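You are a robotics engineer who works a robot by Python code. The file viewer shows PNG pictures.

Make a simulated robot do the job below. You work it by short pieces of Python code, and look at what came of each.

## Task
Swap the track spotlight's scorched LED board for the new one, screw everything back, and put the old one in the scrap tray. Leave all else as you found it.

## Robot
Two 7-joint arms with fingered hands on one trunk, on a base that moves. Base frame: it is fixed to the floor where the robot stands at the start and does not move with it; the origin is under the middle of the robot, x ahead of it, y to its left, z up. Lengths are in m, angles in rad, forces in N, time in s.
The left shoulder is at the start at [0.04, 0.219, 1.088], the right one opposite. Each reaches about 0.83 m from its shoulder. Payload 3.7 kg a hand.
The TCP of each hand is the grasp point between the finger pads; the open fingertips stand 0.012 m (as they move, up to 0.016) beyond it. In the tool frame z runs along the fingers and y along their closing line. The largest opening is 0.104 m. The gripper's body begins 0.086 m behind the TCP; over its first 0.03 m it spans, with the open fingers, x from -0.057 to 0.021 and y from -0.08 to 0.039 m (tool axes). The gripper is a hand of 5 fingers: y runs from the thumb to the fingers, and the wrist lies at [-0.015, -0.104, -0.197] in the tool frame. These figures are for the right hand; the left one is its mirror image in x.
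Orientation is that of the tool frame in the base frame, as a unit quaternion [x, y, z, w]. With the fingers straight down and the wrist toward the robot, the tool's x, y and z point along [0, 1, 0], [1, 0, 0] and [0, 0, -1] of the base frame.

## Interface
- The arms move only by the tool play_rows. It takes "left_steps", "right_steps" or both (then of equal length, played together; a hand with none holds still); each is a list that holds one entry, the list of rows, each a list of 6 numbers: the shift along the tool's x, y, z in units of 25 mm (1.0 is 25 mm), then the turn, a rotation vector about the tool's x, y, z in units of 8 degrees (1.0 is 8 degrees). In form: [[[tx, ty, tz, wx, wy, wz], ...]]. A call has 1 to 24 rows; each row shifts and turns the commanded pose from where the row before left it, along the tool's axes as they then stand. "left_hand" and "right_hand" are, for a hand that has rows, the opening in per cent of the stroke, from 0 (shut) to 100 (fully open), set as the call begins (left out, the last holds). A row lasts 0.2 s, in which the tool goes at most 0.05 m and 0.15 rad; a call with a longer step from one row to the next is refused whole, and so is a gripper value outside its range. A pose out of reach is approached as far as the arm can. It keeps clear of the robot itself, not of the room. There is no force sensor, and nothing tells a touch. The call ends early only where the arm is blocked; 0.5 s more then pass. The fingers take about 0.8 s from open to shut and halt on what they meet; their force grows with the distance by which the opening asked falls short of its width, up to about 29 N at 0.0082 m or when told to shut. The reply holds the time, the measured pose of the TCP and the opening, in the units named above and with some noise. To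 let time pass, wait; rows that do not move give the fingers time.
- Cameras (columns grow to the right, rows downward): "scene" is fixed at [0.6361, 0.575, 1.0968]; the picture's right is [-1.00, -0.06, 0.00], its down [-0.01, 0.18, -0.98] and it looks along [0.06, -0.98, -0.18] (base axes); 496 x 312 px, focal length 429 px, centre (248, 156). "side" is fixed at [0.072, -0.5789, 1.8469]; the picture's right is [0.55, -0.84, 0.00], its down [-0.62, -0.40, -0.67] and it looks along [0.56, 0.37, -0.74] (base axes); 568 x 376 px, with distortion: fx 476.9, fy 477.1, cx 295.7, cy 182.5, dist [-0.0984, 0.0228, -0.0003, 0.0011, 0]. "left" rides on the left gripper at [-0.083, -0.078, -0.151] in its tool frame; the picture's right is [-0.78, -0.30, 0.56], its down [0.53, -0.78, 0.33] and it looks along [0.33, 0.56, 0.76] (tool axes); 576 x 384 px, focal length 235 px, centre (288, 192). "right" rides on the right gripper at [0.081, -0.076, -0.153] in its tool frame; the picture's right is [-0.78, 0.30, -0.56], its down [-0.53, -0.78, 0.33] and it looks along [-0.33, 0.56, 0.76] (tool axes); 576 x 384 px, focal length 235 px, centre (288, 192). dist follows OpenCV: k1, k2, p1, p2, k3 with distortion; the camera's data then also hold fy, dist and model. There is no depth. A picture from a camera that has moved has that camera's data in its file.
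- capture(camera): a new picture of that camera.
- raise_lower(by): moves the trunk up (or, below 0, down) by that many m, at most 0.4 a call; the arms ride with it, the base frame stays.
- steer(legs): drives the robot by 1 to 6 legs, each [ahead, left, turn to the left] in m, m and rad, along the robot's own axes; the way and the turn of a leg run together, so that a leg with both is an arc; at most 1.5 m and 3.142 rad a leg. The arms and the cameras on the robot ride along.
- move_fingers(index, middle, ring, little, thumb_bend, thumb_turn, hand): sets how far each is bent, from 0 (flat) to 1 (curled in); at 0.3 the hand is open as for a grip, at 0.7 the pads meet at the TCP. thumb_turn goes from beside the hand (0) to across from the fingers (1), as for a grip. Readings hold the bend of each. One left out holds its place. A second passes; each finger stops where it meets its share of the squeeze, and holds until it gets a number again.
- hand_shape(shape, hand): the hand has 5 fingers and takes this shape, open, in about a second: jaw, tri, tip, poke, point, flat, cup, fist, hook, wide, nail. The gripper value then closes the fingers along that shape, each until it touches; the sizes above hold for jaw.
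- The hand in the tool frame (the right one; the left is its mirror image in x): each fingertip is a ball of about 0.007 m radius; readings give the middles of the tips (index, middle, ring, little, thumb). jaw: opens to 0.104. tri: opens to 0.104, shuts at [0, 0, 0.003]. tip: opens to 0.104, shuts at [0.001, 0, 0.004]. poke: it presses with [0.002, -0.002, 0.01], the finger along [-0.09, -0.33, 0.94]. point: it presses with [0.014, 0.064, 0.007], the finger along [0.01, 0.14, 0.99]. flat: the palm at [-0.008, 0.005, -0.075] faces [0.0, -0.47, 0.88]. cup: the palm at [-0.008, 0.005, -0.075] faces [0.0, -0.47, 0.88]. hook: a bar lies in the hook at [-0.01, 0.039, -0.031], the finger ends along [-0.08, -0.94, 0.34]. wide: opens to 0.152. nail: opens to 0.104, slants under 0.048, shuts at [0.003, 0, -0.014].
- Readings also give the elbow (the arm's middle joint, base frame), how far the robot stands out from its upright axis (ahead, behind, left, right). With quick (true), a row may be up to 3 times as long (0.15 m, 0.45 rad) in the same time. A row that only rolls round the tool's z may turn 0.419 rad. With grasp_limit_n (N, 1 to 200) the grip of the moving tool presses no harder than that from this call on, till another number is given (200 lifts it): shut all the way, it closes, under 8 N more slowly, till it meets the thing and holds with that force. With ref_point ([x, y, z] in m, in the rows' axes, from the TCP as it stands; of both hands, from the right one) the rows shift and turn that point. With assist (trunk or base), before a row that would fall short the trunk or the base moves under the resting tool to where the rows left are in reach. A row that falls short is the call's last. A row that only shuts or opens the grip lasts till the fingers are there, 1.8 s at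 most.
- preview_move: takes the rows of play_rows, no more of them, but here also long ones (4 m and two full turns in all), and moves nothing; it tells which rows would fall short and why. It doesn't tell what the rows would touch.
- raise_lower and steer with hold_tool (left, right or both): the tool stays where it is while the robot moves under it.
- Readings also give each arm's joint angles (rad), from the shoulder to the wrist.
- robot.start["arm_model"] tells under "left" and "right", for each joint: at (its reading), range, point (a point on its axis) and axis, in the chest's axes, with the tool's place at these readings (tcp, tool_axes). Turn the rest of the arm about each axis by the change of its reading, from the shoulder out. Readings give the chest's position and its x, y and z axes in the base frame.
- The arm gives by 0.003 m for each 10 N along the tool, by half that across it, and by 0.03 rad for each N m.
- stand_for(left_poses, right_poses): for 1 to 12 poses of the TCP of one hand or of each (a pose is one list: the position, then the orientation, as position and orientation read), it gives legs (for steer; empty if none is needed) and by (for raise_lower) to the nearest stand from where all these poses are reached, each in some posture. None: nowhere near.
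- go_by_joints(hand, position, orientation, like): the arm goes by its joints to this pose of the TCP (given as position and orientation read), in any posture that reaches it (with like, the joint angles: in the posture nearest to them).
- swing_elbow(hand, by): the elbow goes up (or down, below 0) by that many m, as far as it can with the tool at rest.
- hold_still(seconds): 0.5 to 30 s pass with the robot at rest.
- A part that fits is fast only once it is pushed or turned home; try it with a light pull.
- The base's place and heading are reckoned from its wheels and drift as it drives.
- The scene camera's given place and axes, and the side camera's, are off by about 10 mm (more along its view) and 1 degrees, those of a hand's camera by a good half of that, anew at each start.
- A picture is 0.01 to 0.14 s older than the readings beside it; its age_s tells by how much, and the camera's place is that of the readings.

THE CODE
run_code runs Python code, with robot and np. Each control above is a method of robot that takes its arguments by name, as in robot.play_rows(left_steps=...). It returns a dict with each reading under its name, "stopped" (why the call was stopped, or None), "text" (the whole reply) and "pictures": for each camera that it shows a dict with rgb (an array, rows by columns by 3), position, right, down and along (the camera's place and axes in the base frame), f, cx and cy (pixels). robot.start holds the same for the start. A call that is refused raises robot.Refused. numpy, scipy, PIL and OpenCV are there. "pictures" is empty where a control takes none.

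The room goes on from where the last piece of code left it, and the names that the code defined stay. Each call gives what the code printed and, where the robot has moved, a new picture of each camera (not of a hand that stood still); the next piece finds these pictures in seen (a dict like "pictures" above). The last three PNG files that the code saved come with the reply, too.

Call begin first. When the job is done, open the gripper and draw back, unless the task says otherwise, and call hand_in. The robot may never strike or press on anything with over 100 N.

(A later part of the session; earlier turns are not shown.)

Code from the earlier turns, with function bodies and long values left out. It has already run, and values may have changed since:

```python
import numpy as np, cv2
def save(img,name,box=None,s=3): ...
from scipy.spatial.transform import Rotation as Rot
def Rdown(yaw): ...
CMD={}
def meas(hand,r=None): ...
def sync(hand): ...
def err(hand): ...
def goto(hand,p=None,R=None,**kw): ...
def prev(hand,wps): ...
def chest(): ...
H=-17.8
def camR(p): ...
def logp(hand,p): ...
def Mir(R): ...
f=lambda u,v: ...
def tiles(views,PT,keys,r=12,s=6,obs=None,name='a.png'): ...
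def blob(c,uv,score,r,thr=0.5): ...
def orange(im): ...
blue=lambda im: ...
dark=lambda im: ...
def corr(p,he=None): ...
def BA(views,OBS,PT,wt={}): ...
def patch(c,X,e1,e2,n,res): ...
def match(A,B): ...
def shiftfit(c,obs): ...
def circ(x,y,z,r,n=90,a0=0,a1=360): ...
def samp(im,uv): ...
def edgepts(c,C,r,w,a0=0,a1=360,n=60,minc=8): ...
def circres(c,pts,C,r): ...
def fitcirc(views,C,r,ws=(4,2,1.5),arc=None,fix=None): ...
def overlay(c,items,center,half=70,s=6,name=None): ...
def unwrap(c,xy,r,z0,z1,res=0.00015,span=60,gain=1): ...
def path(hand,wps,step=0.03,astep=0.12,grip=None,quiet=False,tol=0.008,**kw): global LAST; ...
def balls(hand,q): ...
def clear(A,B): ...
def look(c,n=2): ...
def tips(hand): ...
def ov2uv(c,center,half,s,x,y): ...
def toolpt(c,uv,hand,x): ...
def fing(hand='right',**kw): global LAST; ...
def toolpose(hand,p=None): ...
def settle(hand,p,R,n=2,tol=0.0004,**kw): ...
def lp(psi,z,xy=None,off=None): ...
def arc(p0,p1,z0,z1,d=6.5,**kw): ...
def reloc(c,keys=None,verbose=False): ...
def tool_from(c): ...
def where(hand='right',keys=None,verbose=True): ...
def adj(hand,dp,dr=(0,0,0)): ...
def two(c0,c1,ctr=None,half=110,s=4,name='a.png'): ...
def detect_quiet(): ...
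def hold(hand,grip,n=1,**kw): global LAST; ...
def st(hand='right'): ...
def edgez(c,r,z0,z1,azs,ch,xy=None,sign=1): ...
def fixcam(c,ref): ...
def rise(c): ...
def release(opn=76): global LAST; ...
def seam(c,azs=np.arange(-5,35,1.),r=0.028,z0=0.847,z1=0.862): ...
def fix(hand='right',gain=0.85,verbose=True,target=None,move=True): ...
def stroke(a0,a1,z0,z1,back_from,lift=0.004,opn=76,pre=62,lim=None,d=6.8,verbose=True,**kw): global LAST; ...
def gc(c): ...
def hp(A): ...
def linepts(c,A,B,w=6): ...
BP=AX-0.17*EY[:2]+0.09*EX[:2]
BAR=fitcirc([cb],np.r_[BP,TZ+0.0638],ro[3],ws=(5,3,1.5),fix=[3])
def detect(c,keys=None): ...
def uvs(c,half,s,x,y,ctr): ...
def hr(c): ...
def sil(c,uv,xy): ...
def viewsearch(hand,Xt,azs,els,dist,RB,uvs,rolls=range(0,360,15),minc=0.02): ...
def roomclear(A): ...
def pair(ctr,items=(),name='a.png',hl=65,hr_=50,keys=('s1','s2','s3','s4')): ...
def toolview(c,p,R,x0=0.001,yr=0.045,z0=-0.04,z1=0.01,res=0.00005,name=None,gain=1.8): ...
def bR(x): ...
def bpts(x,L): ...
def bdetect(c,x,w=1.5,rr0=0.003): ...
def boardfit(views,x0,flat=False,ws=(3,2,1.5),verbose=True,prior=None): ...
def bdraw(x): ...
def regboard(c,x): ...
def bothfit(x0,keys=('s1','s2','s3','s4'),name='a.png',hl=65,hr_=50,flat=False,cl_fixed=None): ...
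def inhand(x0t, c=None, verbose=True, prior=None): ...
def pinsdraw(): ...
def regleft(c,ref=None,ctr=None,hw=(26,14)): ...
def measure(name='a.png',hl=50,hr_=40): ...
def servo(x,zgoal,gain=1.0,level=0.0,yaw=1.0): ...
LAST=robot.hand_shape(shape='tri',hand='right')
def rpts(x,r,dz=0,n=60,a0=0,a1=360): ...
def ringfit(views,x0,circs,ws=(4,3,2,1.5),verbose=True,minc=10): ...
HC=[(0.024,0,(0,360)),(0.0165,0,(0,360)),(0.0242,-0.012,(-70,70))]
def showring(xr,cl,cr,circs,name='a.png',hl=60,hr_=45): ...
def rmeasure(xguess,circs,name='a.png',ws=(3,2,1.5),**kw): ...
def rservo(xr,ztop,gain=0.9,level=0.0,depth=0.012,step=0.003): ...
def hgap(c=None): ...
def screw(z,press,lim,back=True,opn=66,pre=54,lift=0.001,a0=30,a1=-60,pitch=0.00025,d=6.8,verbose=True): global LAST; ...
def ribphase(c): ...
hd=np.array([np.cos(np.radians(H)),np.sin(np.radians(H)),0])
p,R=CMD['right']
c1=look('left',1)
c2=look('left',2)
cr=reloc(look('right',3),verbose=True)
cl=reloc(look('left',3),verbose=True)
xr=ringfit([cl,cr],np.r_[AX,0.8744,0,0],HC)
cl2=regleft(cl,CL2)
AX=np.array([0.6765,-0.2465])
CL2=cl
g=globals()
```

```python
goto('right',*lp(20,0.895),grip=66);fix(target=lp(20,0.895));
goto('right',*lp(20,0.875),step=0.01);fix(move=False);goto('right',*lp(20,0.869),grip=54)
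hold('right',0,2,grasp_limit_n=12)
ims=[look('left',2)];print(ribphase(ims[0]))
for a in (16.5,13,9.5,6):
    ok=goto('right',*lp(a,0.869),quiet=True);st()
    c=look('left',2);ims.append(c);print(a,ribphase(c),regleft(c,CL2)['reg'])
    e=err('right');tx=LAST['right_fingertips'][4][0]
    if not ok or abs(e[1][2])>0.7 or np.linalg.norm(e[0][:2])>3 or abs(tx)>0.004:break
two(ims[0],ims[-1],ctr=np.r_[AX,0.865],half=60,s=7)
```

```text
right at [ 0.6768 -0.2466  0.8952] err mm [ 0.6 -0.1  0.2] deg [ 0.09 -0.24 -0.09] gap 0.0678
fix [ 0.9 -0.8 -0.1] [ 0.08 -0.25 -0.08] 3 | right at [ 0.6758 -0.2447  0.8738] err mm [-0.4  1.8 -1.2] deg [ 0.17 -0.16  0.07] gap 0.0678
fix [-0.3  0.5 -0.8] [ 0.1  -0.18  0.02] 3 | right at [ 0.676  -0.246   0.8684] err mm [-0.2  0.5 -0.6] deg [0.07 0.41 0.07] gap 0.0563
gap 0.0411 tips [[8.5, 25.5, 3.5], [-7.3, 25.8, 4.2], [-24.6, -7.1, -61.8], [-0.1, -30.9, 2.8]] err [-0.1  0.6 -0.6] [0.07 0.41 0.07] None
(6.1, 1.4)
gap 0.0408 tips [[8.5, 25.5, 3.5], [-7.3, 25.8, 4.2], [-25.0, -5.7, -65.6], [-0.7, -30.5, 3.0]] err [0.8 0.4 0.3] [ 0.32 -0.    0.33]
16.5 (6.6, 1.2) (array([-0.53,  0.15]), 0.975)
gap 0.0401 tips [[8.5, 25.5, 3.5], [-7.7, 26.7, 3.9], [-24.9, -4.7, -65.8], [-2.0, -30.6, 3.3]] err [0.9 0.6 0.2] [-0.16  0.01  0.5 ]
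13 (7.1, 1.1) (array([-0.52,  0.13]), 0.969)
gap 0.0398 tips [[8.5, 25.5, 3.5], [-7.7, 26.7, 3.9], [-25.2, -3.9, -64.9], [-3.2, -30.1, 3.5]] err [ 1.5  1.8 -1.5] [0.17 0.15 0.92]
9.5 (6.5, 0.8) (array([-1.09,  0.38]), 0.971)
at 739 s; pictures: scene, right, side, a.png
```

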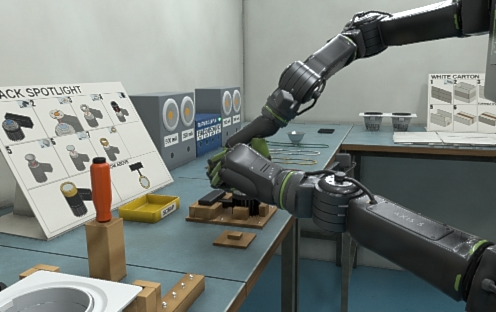

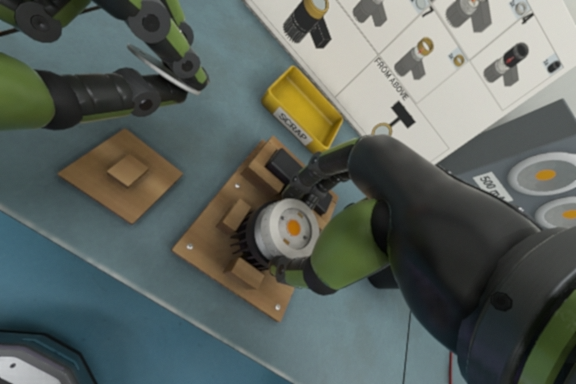

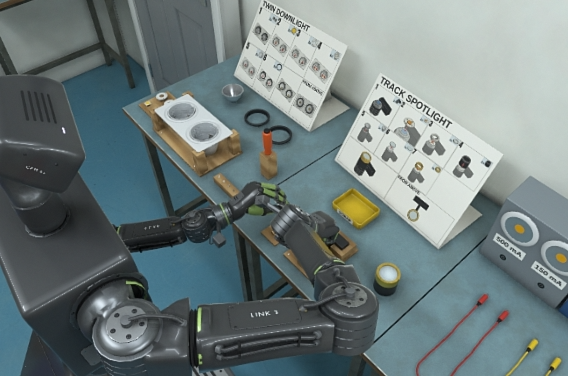

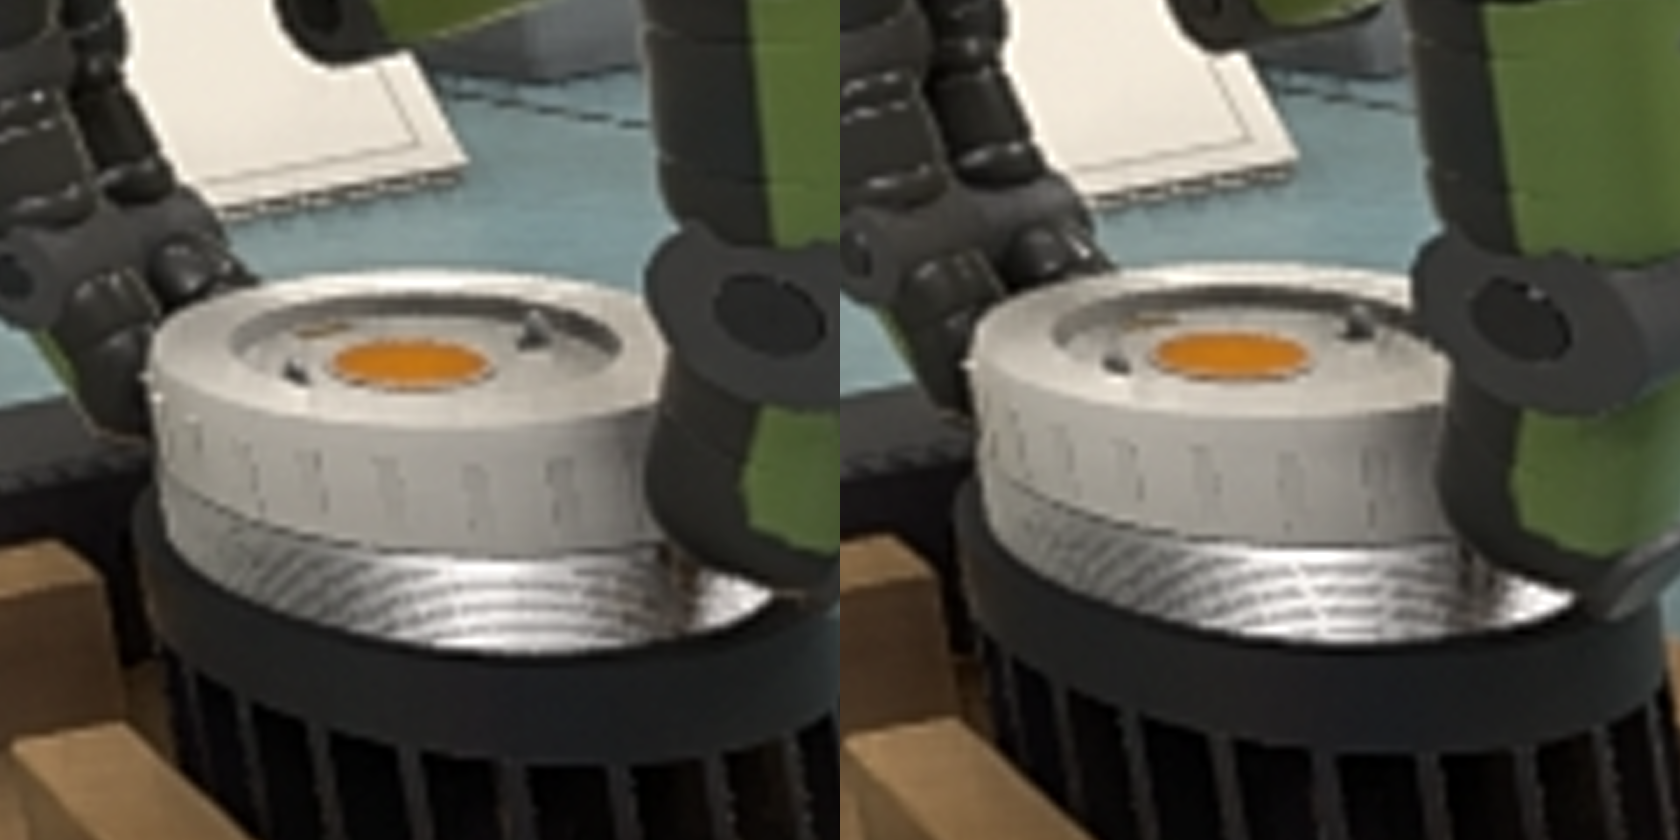

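```python
goto('right',*lp(13,0.869),quiet=True)
hold('right',70,2,grasp_limit_n=25)
goto('right',*lp(13,0.93),step=0.015)
cr=reloc(look('right',3),verbose=True);cl=reloc(look('left',3),verbose=True)
xr=ringfit([cl,cr],np.r_[AX,0.8744,0,0],HC)
print(BAR,BP)
CL2=cl;AX=xr[:2].copy()
print(prev('right',[(np.r_[BP[:2],0.93],Rdown(H-10)),(np.r_[BP[:2],0.84],Rdown(H-10))]))
goto('right',np.r_[BP[:2],0.925],Rdown(H-10),grip=80)
cb=look('right',3);clb=look('left',3)
two(cb,clb,ctr=np.r_[BP[:2],0.85],half=60,s=7)
```

```text
gap 0.0754 tips [[8.1, 43.5, 3.3], [-9.3, 44.2, 3.9], [-24.9, -5.7, -56.6], [-0.3, -44.8, 2.8]] err [0.7 0.9 0.9] [0.09 0.24 0.02] None
right at [ 0.6757 -0.2455  0.9323] err mm [-0.5  1.   2.3] deg [0.08 0.08 0.02] gap 0.0754
reloc ['s1', 's2', 's3'] [-0.3  -0.    0.21 -0.05  0.17  0.21] res [ 0.02  0.1  -0.    0.01 -0.01 -0.12]
reloc ['s3'] [-0.3  -0.24 -0.2  -0.04  0.31 -0.31] res [0.02 0.01]
ring [ 0.6763 -0.2454  0.8743] off [-0.22  1.06] tilt [0.2 0.2] mad 0.17 329
[ 0.7099 -0.4366  0.8615  0.0286] [ 0.7098 -0.4352]
every row is in reach
right fingertips at the last pose, as now bent (base frame): [[0.753, -0.449, 0.837], [0.745, -0.464, 0.837], [0.693, -0.454, 0.897], [0.687, -0.463, 0.903], [0.671, -0.414, 0.838]]
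right at [ 0.709  -0.4382  0.9235] err mm [-0.8 -3.  -1.5] deg [-0.02  0.26  0.16] gap 0.0851
at 744 s; pictures: scene, right, side, a.png
```

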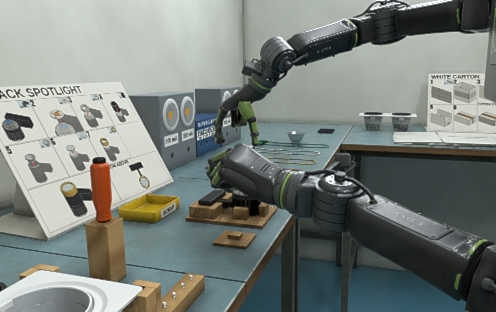

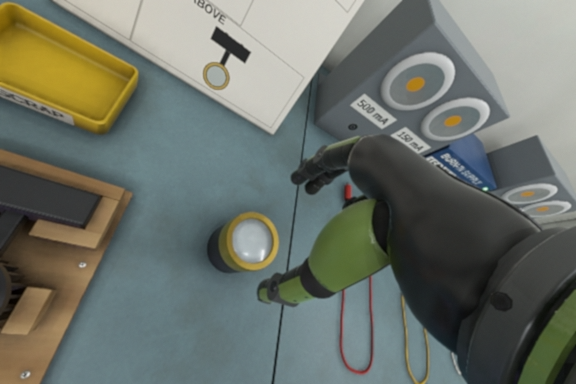

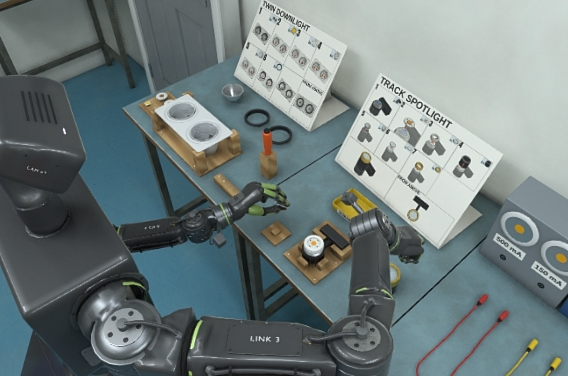

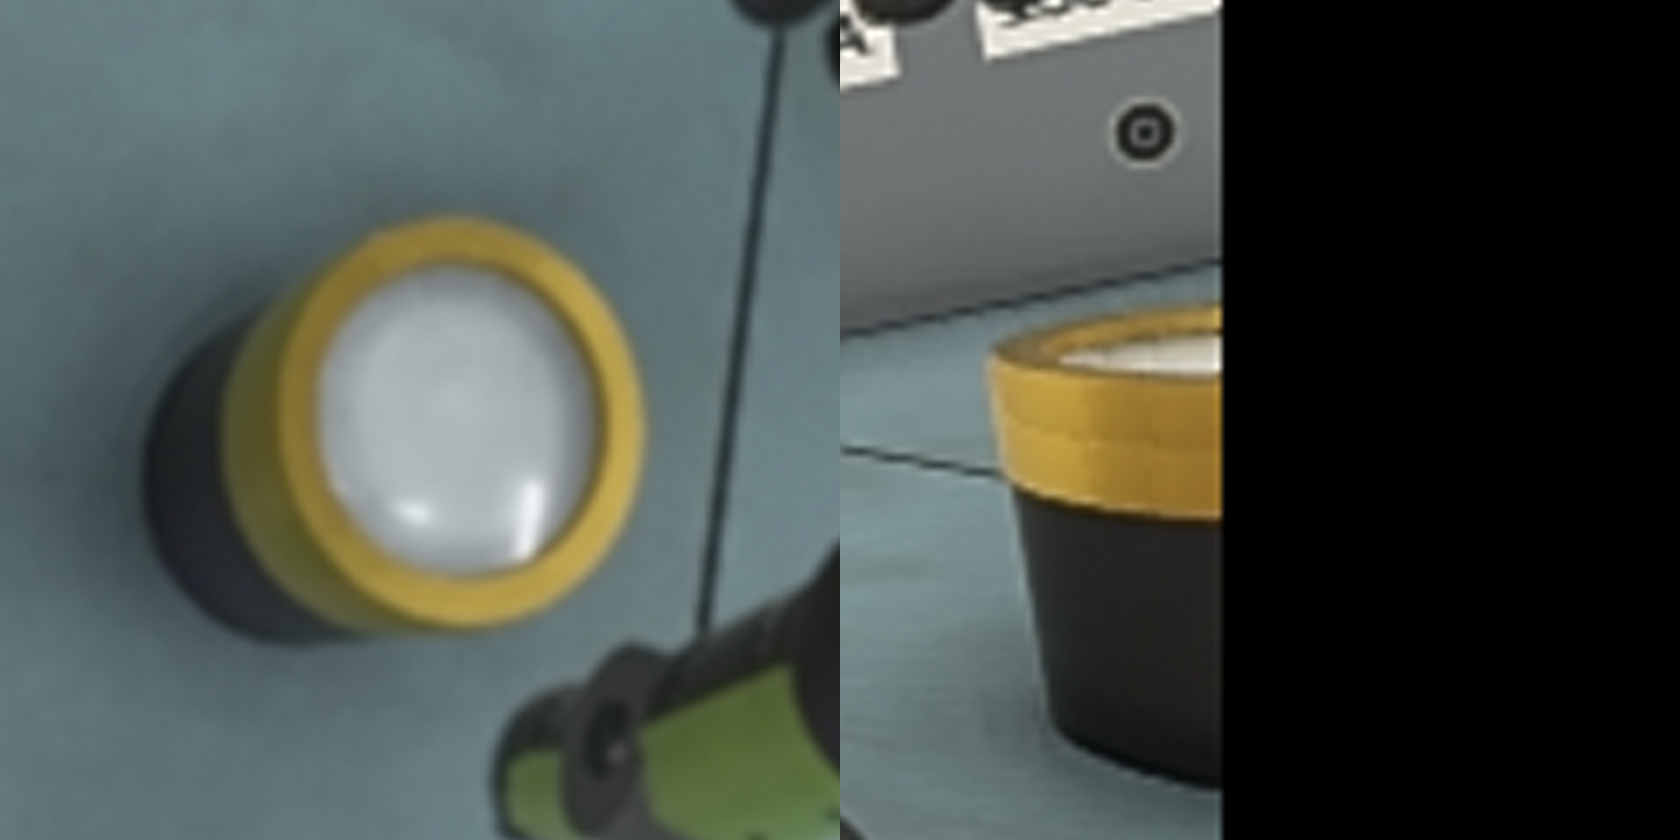

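```python
cbr=reloc(cb,verbose=True);clr=reloc(clb,verbose=True)
GC=[(0.0286,0,(0,360)),(0.0228,0,(0,360)),(0.029,-0.0213,(-70,70))]
xb=ringfit([cbr],np.r_[BP[:2],0.864,0,0],GC,ws=(5,4,3,2,1.5))
x1=fitcirc([cbr],np.r_[BP[:2],0.864],0.0286,ws=(4,3,2),fix=[3])
x2=fitcirc([cbr],np.r_[BP[:2],0.8658],0.0286,ws=(4,3,2),fix=[2])
x3=fitcirc([cbr],np.r_[BP[:2],0.802],0.028,ws=(4,3,2),arc=(-70,70),fix=[2,3])
it=[rpts(xb,r,dz) for r,dz,_ in GC]+[circ(*xb[:2],0.802,0.028)]
save(np.hstack([overlay(cbr,it,np.r_[BP[:2],0.85],45,10),overlay(clr,it,np.r_[BP[:2],0.85],60,7.5)]),'a.png',s=1)
```

```text
reloc ['s4'] [ 0.27  0.78  0.08  0.71 -0.29  0.03] res [-0.03 -0.02]
reloc ['s3'] [ 0.75  0.29  0.71 -0.12 -0.83  0.5 ] res [-0.03 -0.03]
ring [ 0.709  -0.4363  0.8631] off [  32.75 -190.87] tilt [0.1 0.3] mad 0.08 158
circle [ 0.7091 -0.4364  0.8629  0.0286] mad mm 0.05
circle [ 0.7086 -0.435   0.8658  0.0282] mad mm 0.05
circle [ 0.7088 -0.4354  0.802   0.028 ] mad mm 0.11
at 744 s; pictures: a.png
```

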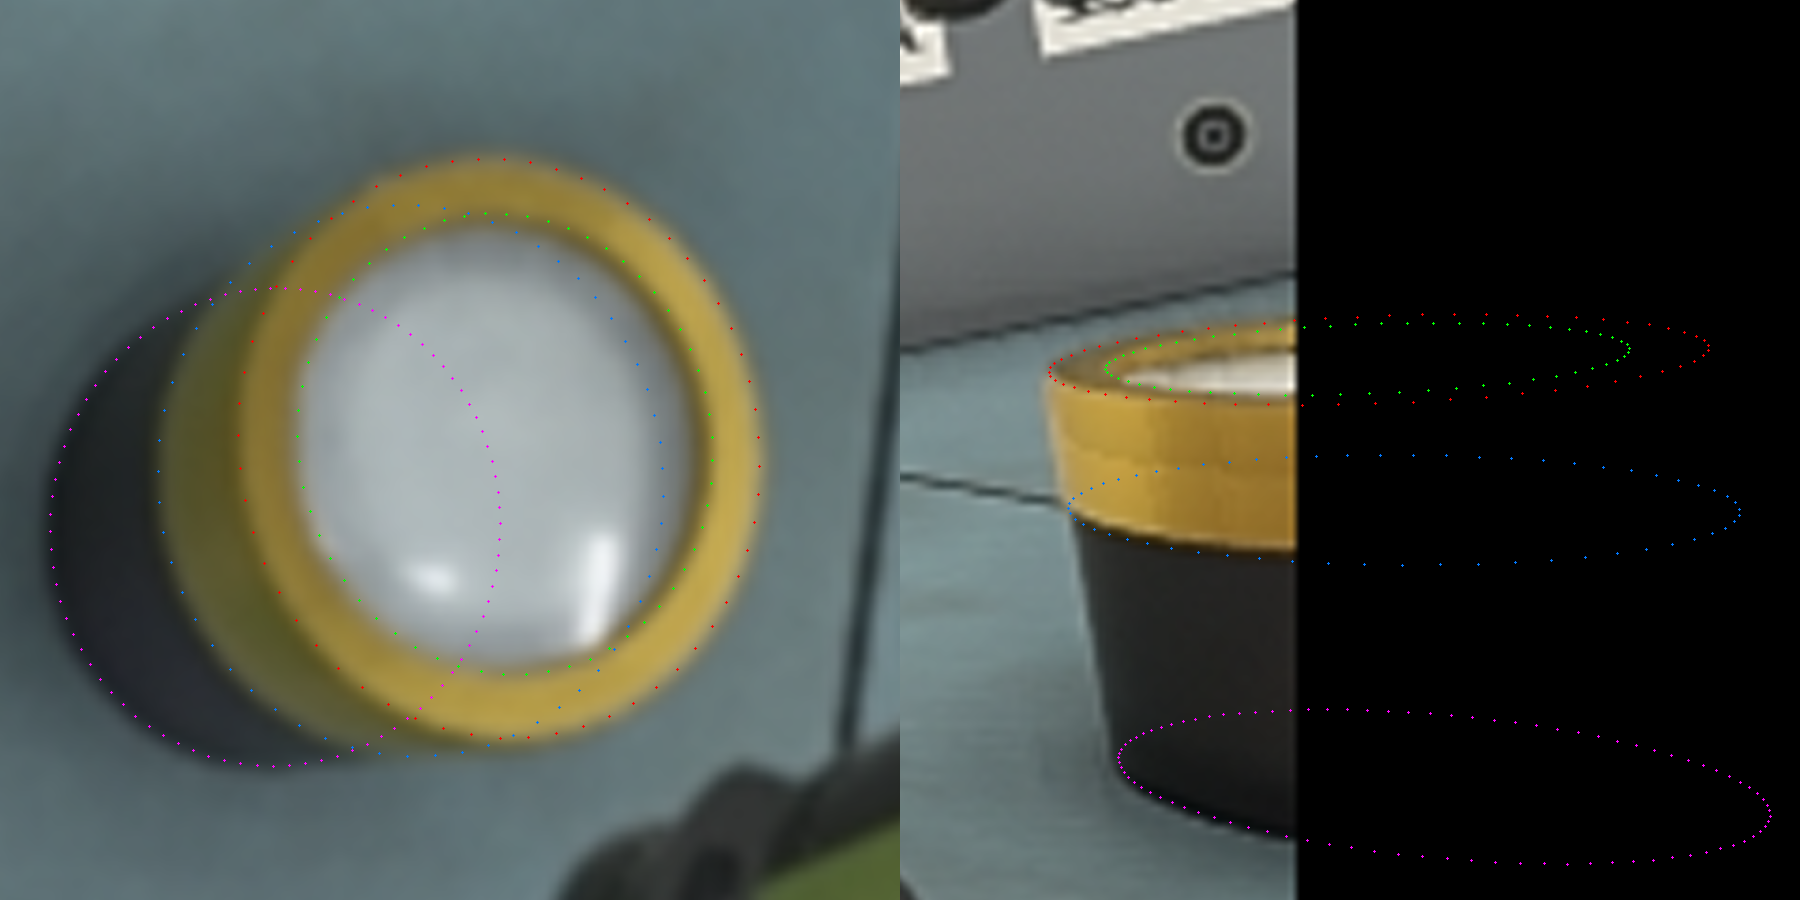

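```python
BPc=np.array([0.7089,-0.4359])
p,R=tool_from(cbr);pm,_=meas('right');CMD['right']=(0.5*(p+pm),CMD['right'][1])
def bsee(x0,n=3):
    c=look('right',n);x=ringfit([c],x0,GC,ws=(5,4,3,2,1.5),verbose=False);p,R=tool_from(c)
    t=R.T@(x[:3]-p);print('top in tool mm',np.round(t*1000,1),'world',np.round(x[:3],4),'tilt',np.round(np.degrees(x[3:]),1));return x,t,c
goto('right',*lp(-10,0.885,xy=BPc))
x,t,c=bsee(xb)
p,R=CMD['right'];goto('right',p+R@np.r_[t[0],t[1]-0.0003,0]+np.array([0,0,-0.03]),R,step=0.012)
x,t,c=bsee(x)
p,R=CMD['right'];goto('right',p+R@np.r_[t[0],t[1]-0.0003,t[2]+0.0245],R,step=0.008,grip=68)
x,t,c=bsee(x);st()
overlay(c,[rpts(x,r,dz) for r,dz,_ in GC],x[:3],70,6,'a.png');
```

```text
right at [ 0.7103 -0.4355  0.8853] err mm [1.7 0.3 0.3] deg [-0.02  0.26  0.06] gap 0.0851
top in tool mm [-2.2  0.2 24.4] world [ 0.7089 -0.4372  0.8619] tilt [-0.2  0. ]
right at [ 0.7098 -0.4361  0.8578] err mm [2.3 1.5 2.8] deg [-0.18  0.29  0.06] gap 0.0851
top in tool mm [-2.3  1.2 -4.4] world [ 0.7088 -0.4364  0.8622] tilt [-0.7  0.2]
right at [ 0.7093 -0.4378  0.837 ] err mm [2.  2.3 2.1] deg [-0.02  0.26  0.16] gap 0.0689
top in tool mm [ -0.8  -0.2 -24.5] world [ 0.7092 -0.4387  0.8612] tilt [-0.2 -0.9]
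gap 0.0689 tips [[8.7, 41.1, 3.9], [-8.8, 40.1, 3.3], [-24.9, -7.3, -55.3], [-0.3, -40.5, 3.3]] err [2.  2.3 2.1] [-0.02  0.26  0.16]
at 748 s; pictures: scene, right, side, a.png
```

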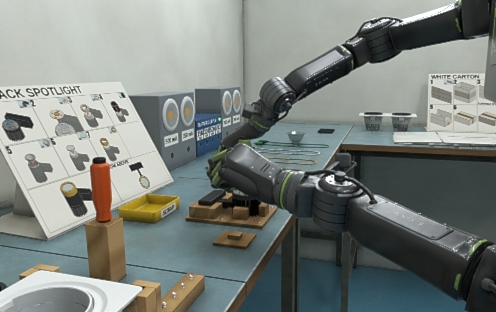

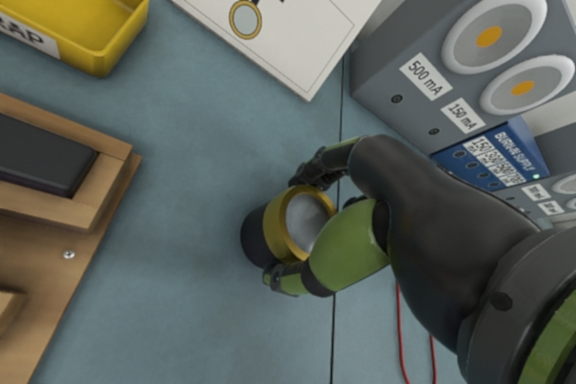

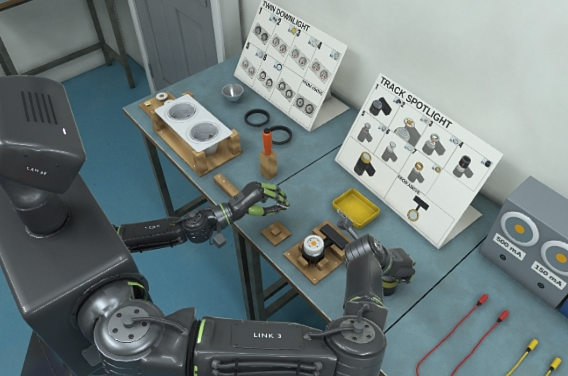

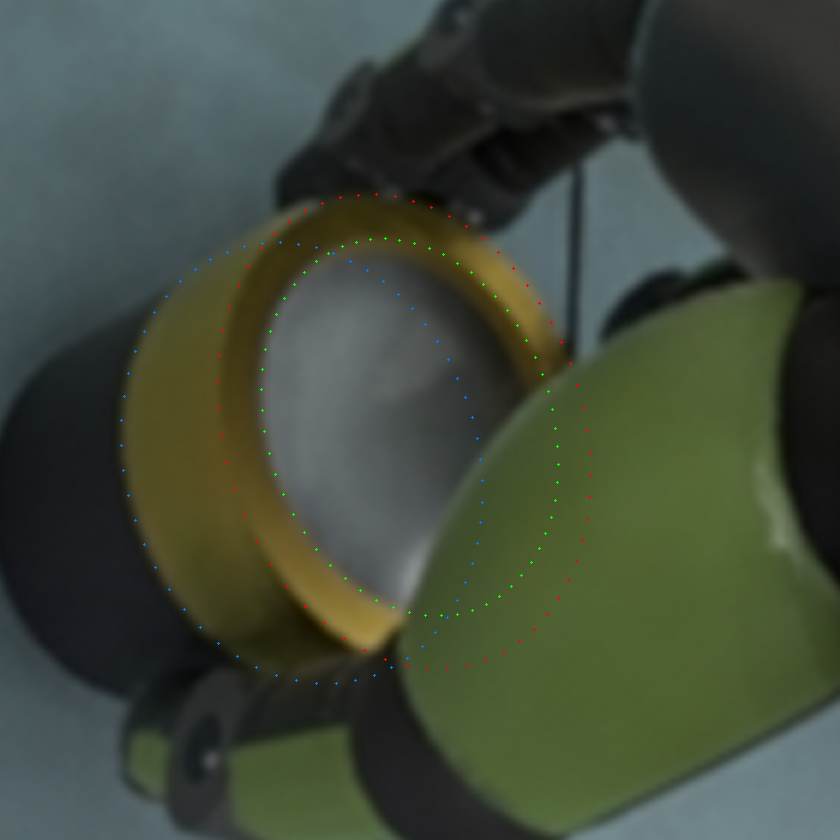

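```python
CMD['right']=(CMD['right'][0]+np.array([.0015,.002,.0015]),CMD['right'][1])
p,R=CMD['right'];goto('right',p+np.array([0,0,0.0015]),R)
hold('right',62,1);hold('right',0,2,grasp_limit_n=15)
x,t,c=bsee(x)
p,R=CMD['right'];goto('right',p+np.array([0,0,0.03]),R,step=0.008);st()
x[2]+=0.03
x,t,c=bsee(x)
cl=look('left',2)
two(c,cl,ctr=x[:3]-np.array([0,0,0.02]),half=70,s=6)
```

```text
right at [ 0.71   -0.4371  0.8383] err mm [1.2 1.  0.4] deg [-0.02  0.26  0.16] gap 0.0727
gap 0.0652 tips [[9.5, 39.2, 3.2], [-9.1, 38.9, 3.2], [-24.9, -7.3, -55.3], [-0.3, -40.5, 2.3]] err [1.2 1.  0.4] [-0.02  0.26  0.16] None
gap 0.0499 tips [[8.4, 31.9, 3.1], [-9.0, 32.1, 3.6], [-24.6, -6.6, -62.3], [0.7, -32.9, 3.5]] err [1.1 0.9 0.1] [-0.18  0.29  0.16] None
top in tool mm [ -0.3   1.4 -23.1] world [ 0.7099 -0.4384  0.8613] tilt [-0.4 -0.9]
right at [ 0.7106 -0.4375  0.8679] err mm [1.8 0.6 0. ] deg [-0.02  0.26  0.16] gap 0.0493
gap 0.0493 tips [[8.4, 31.9, 3.1], [-9.0, 32.1, 3.6], [-25.0, -4.6, -64.6], [-0.3, -33.7, 2.8]] err [1.8 0.6 0. ] [-0.02  0.26  0.16]
top in tool mm [ -0.6   1.3 -23. ] world [ 0.7115 -0.4399  0.8908] tilt [ 0.4 -1.5]
at 752 s; pictures: scene, right, side, a.png
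```

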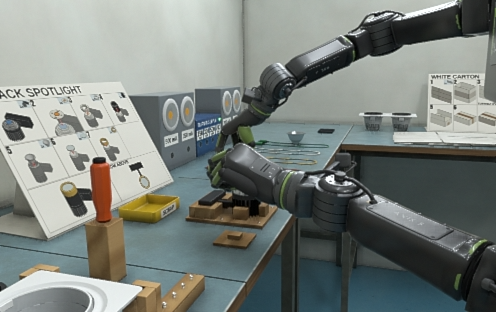

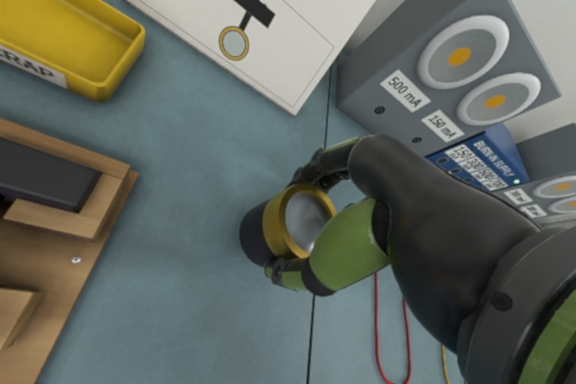

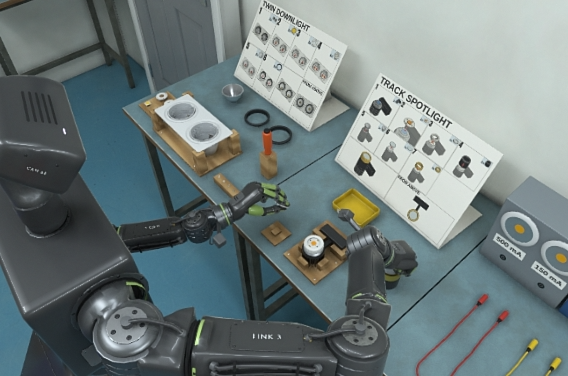

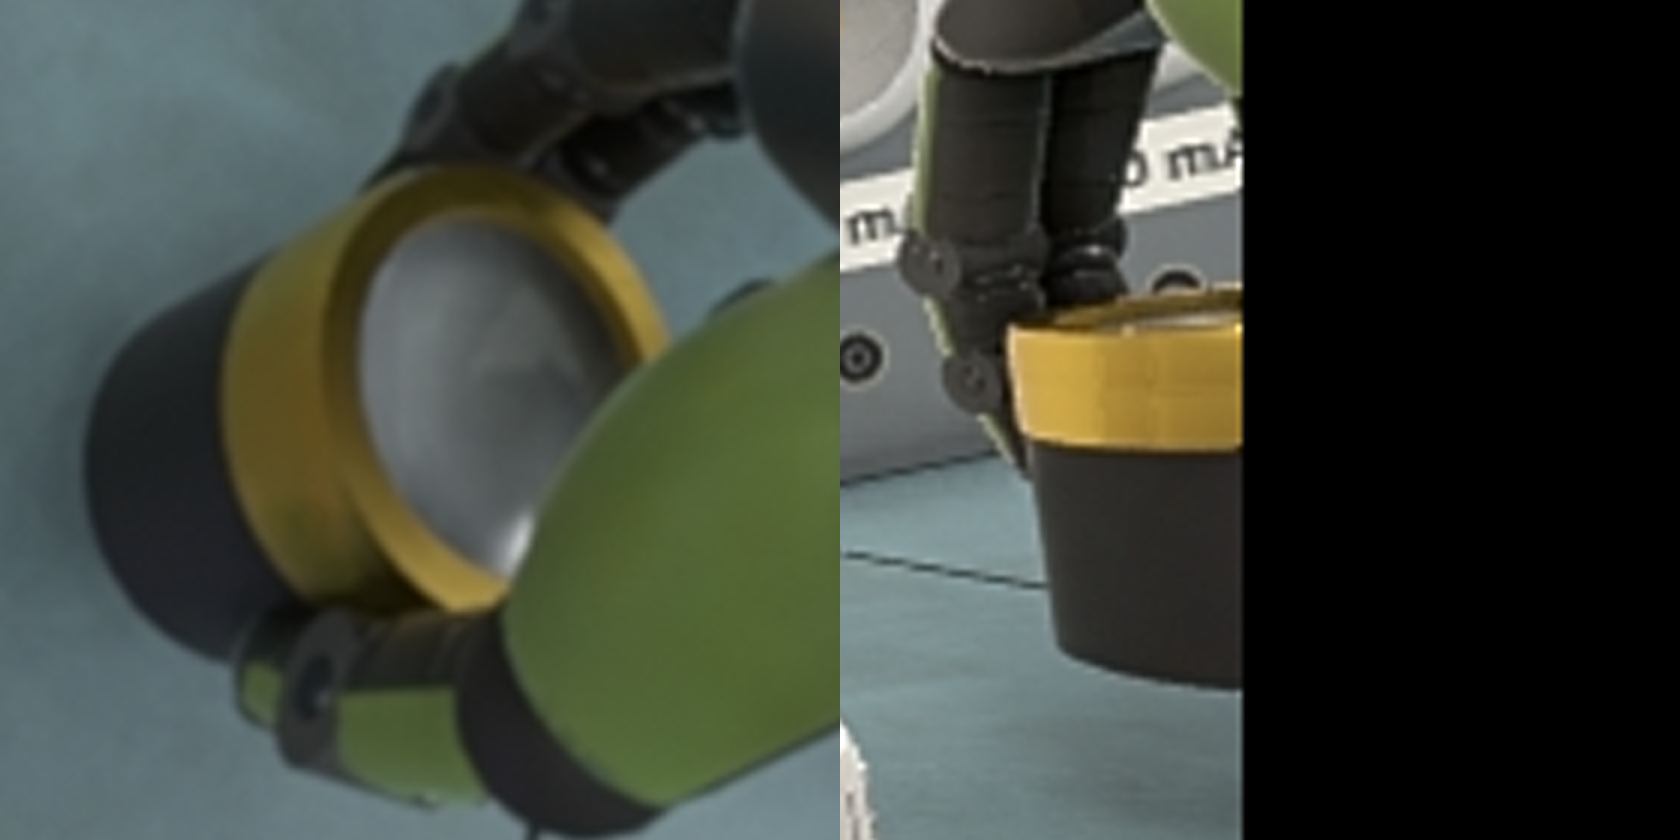

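```python
p,R=CMD['right']
path('right',[(np.r_[p[:2],0.94],R),lp(20,0.94)],step=0.02,astep=0.07)
fix();goto('right',*lp(20,0.922),step=0.006)
BC=[(0.0286,0,(0,360)),(0.029,-0.0213,(-70,70)),(0.028,-0.062,(-70,70))]
cr=reloc(look('right',3),verbose=True);cl=regleft(look('left',3),CL2);print(cl['reg'])
p,R=tool_from(cr);x0=np.r_[p+R@np.array([-0.0005,0.001,-0.024]),0,0]
xr=ringfit([cl,cr],x0,BC,ws=(5,4,3,2,1.5))
it=[rpts(xr,r,dz) for r,dz,_ in BC]
save(np.hstack([overlay(cl,it,np.r_[AX,0.90],90,5),overlay(cr,it,np.r_[AX,0.91],75,6)]),'a.png',s=1)
```

```text
right at [ 0.6746 -0.2444  0.9395] err mm [-1.4  1.1 -0.5] deg [-0.01  0.32  0.07] gap 0.0493
fix [-1.2  0.1 -1. ] [-0.    0.3   0.08] 3 | right at [ 0.6759 -0.2463  0.924 ] err mm [-0.1 -0.8  2. ] deg [0.07 0.41 0.07] gap 0.0493
reloc ['s1', 's2', 's3'] [-0.23  0.34  0.2   0.3   0.07  0.34] res [-0.01  0.09 -0.    0.01 -0.   -0.13]
(array([-0.06,  0.02]), 0.997)
ring [ 0.6774 -0.247   0.9482] off [ 1.1  -1.55] tilt [2.  0.2] mad 0.24 173
at 757 s; pictures: scene, right, side, a.png
```

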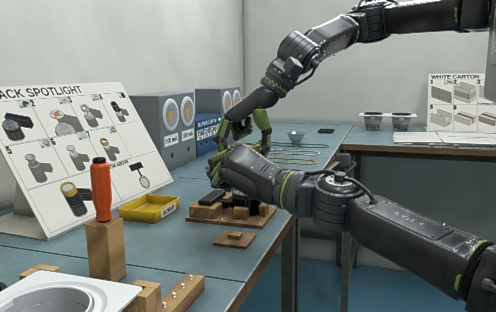

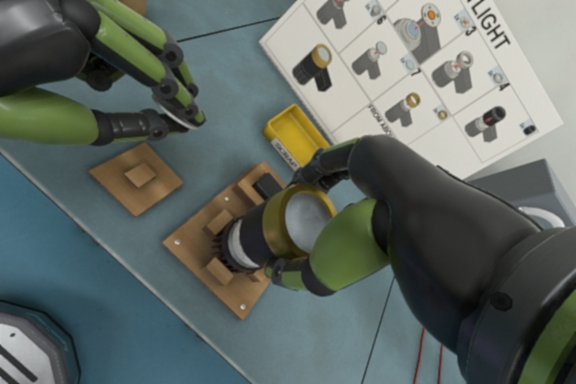

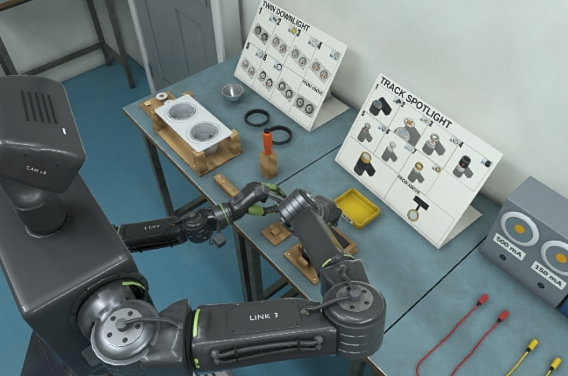

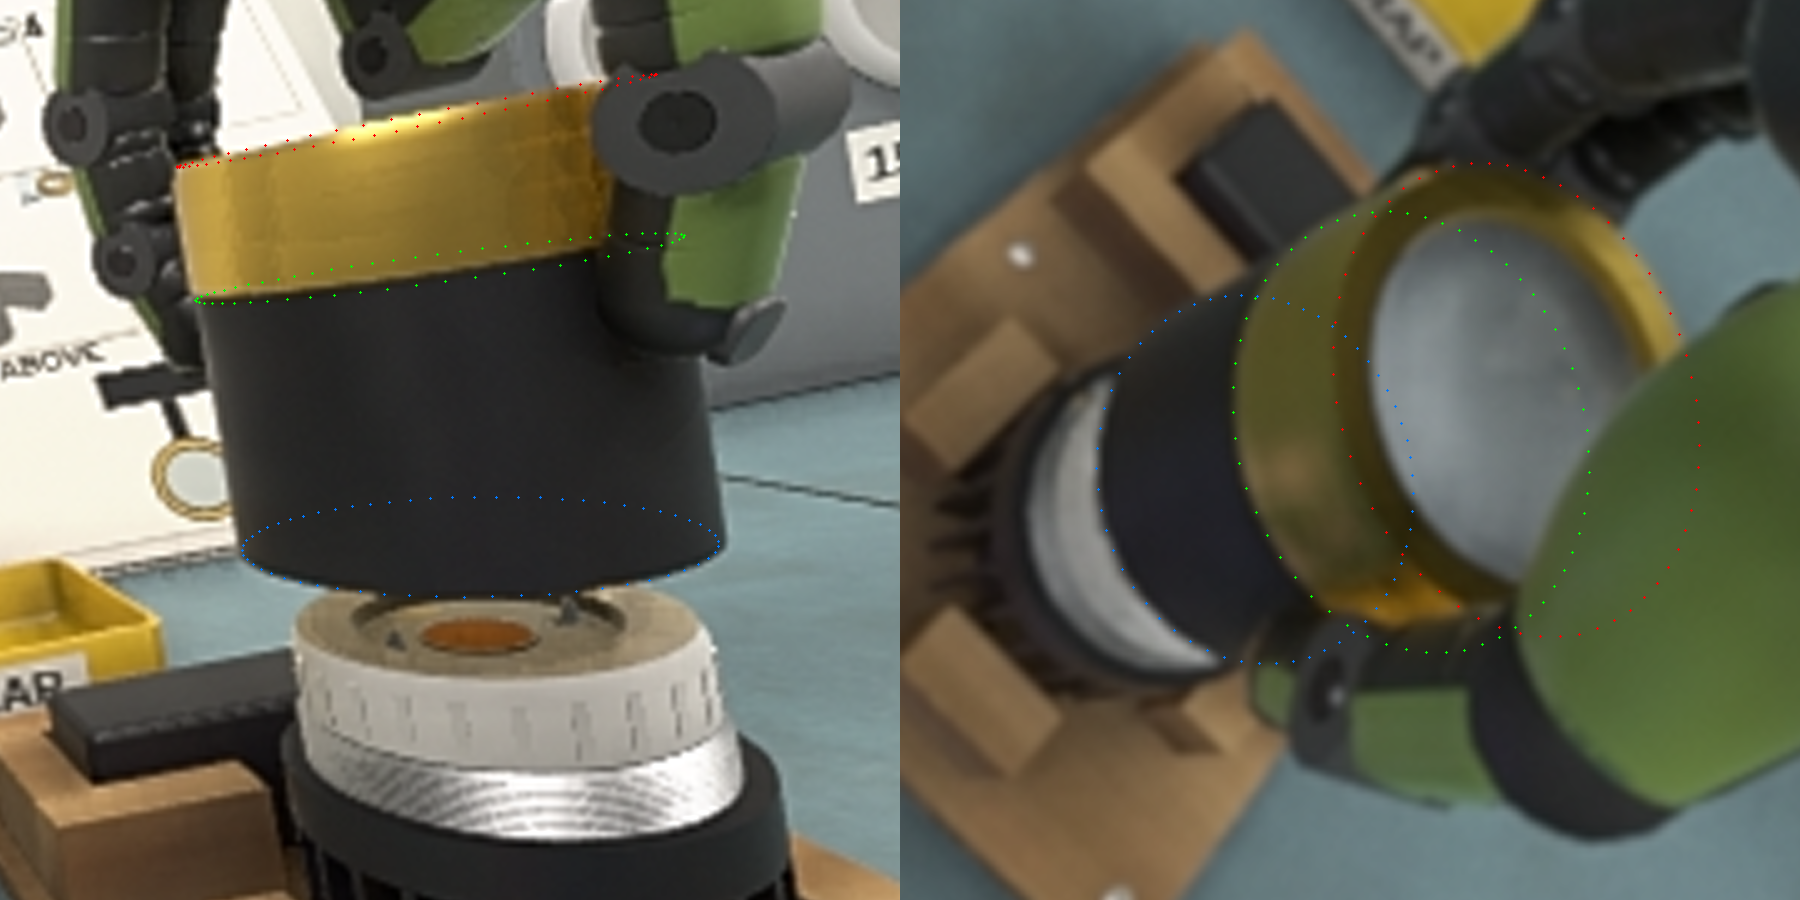

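```python
BC=[(0.0286,0,(0,360)),(0.029,-0.0210,(-70,70)),(0.0283,-0.062,(-85,85))]
def bmeas(x,name='a.png',ws=(3,2,1.5)):
    cr=reloc(look('right',3));cl=regleft(look('left',3),CL2)
    x=ringfit([cl,cr],x,BC,ws=ws);p,R=tool_from(cr)
    b=x[:3]-Rot.from_rotvec([x[3],x[4],0]).as_matrix()[:,2]*0.062
    print('   foot off',np.round((b[:2]-AX)*1000,2),'z %.4f'%b[2],'in tool',np.round(R.T@(x[:3]-p)*1000,1),'tool z %.4f'%p[2],cl['reg'],LAST['right_finger_gap'])
    it=[rpts(x,r,dz) for r,dz,_ in BC]
    if name:save(np.hstack([overlay(cl,it,np.r_[AX,0.89],75,6),overlay(cr,it,np.r_[AX,0.90],75,6)]),name,s=1)
    return x,cl,cr
xr=rservo(xr,0.9405,level=0.8,depth=0.062)
xr,cl,cr=bmeas(xr,ws=(5,3,2,1.5))
```

```text
ring [ 0.6774 -0.2443  0.9404] off [1.08 1.18] tilt [ 0.5 -0.4] mad 0.24 192
   foot off [1.56 1.73] z 0.8784 in tool [  0.1   0.2 -25.1] tool z 0.9153 (array([ 0.12, -0.04]), 0.998) 0.0493
at 758 s; pictures: scene, right, side, a.png
```

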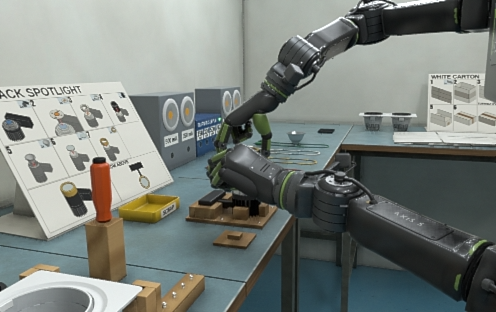

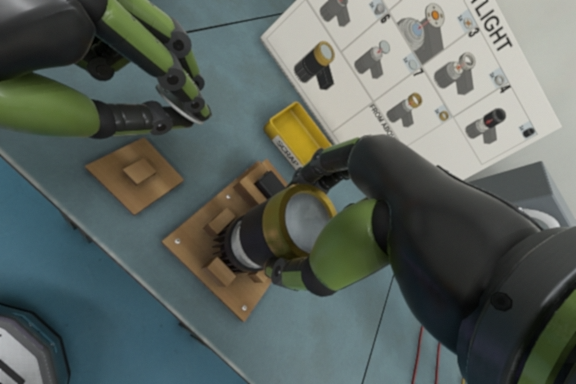

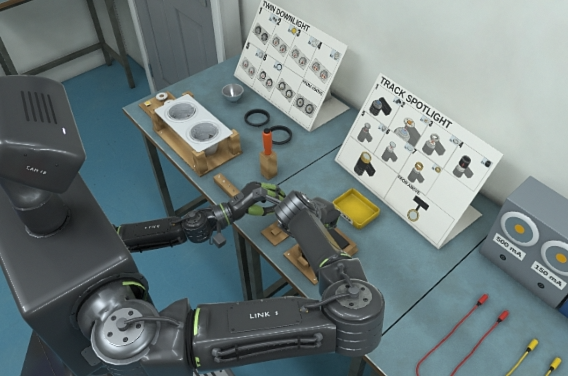

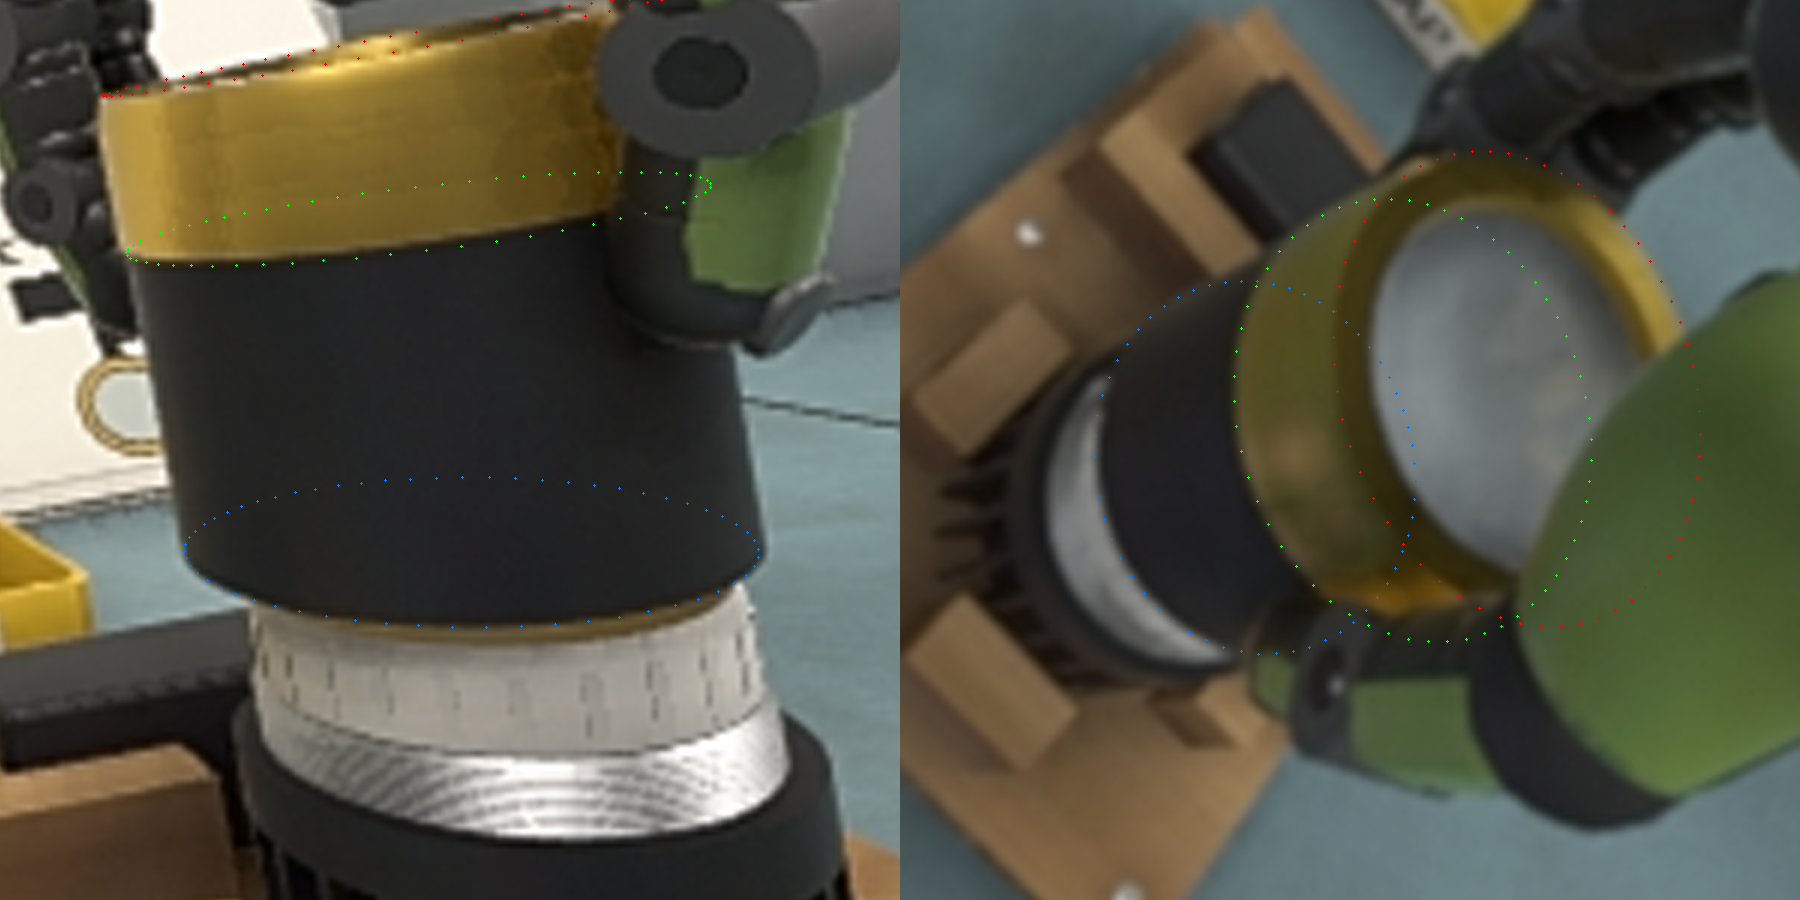

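```python
def foot(x): return x[:3]-Rot.from_rotvec([x[3],x[4],0]).as_matrix()[:,2]*0.062
zs=[0.8762,0.8785]
for i in range(7):
    xr=rservo(xr,zs[i%2]+0.062,level=0.0,depth=0.062)
    xr,cl,cr=bmeas(xr,ws=(4,3,2,1.5))
    if np.linalg.norm(foot(xr)[:2]-AX)<0.0007 and foot(xr)[2]<0.8778:break
if np.linalg.norm(foot(xr)[:2]-AX)<0.0007:
    xr=rservo(xr,0.871+0.062,depth=0.062,gain=0.7);xr,cl,cr=bmeas(xr,ws=(5,3,2,1.5));st()
```

```text
ring [ 0.6752 -0.2464  0.9379] off [-1.12 -0.92] tilt [ 0.5 -0.4] mad 0.26 191
   foot off [-0.64 -0.42] z 0.8759 in tool [  0.1   0.1 -25.3] tool z 0.9126 (array([-0.03,  0.02]), 0.997) 0.0493
ring [ 0.6761 -0.2456  0.9407] off [-0.15 -0.18] tilt [-0.6 -0.3] mad 0.22 180
   foot off [ 0.17 -0.86] z 0.8787 in tool [  0.3   0.4 -24.6] tool z 0.9161 (array([0.08, 0.  ]), 0.997) 0.0493
ring [ 0.6761 -0.244   0.9388] off [-0.21  1.44] tilt [-0.9 -0.3] mad 0.23 188
   foot off [0.08 0.52] z 0.8768 in tool [  0.3   0.4 -24.6] tool z 0.9142 (array([ 0.07, -0.04]), 0.998) 0.0492
ring [ 0.6762 -0.2439  0.9325] off [-0.08  1.53] tilt [-0.1  0.9] mad 0.28 181
   foot off [-1.04  1.45] z 0.8705 in tool [  0.6   0.2 -25.2] tool z 0.9073 (array([ 0.05, -0.04]), 0.998) 0.0492
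gap 0.0492 tips [[8.4, 31.9, 3.1], [-9.0, 32.1, 3.6], [-25.5, -4.5, -65.1], [0.4, -34.7, 2.8]] err [1.8 1.  1.7] [0.12 0.3  0.06]
at 761 s; pictures: scene, right, side, a.png
```

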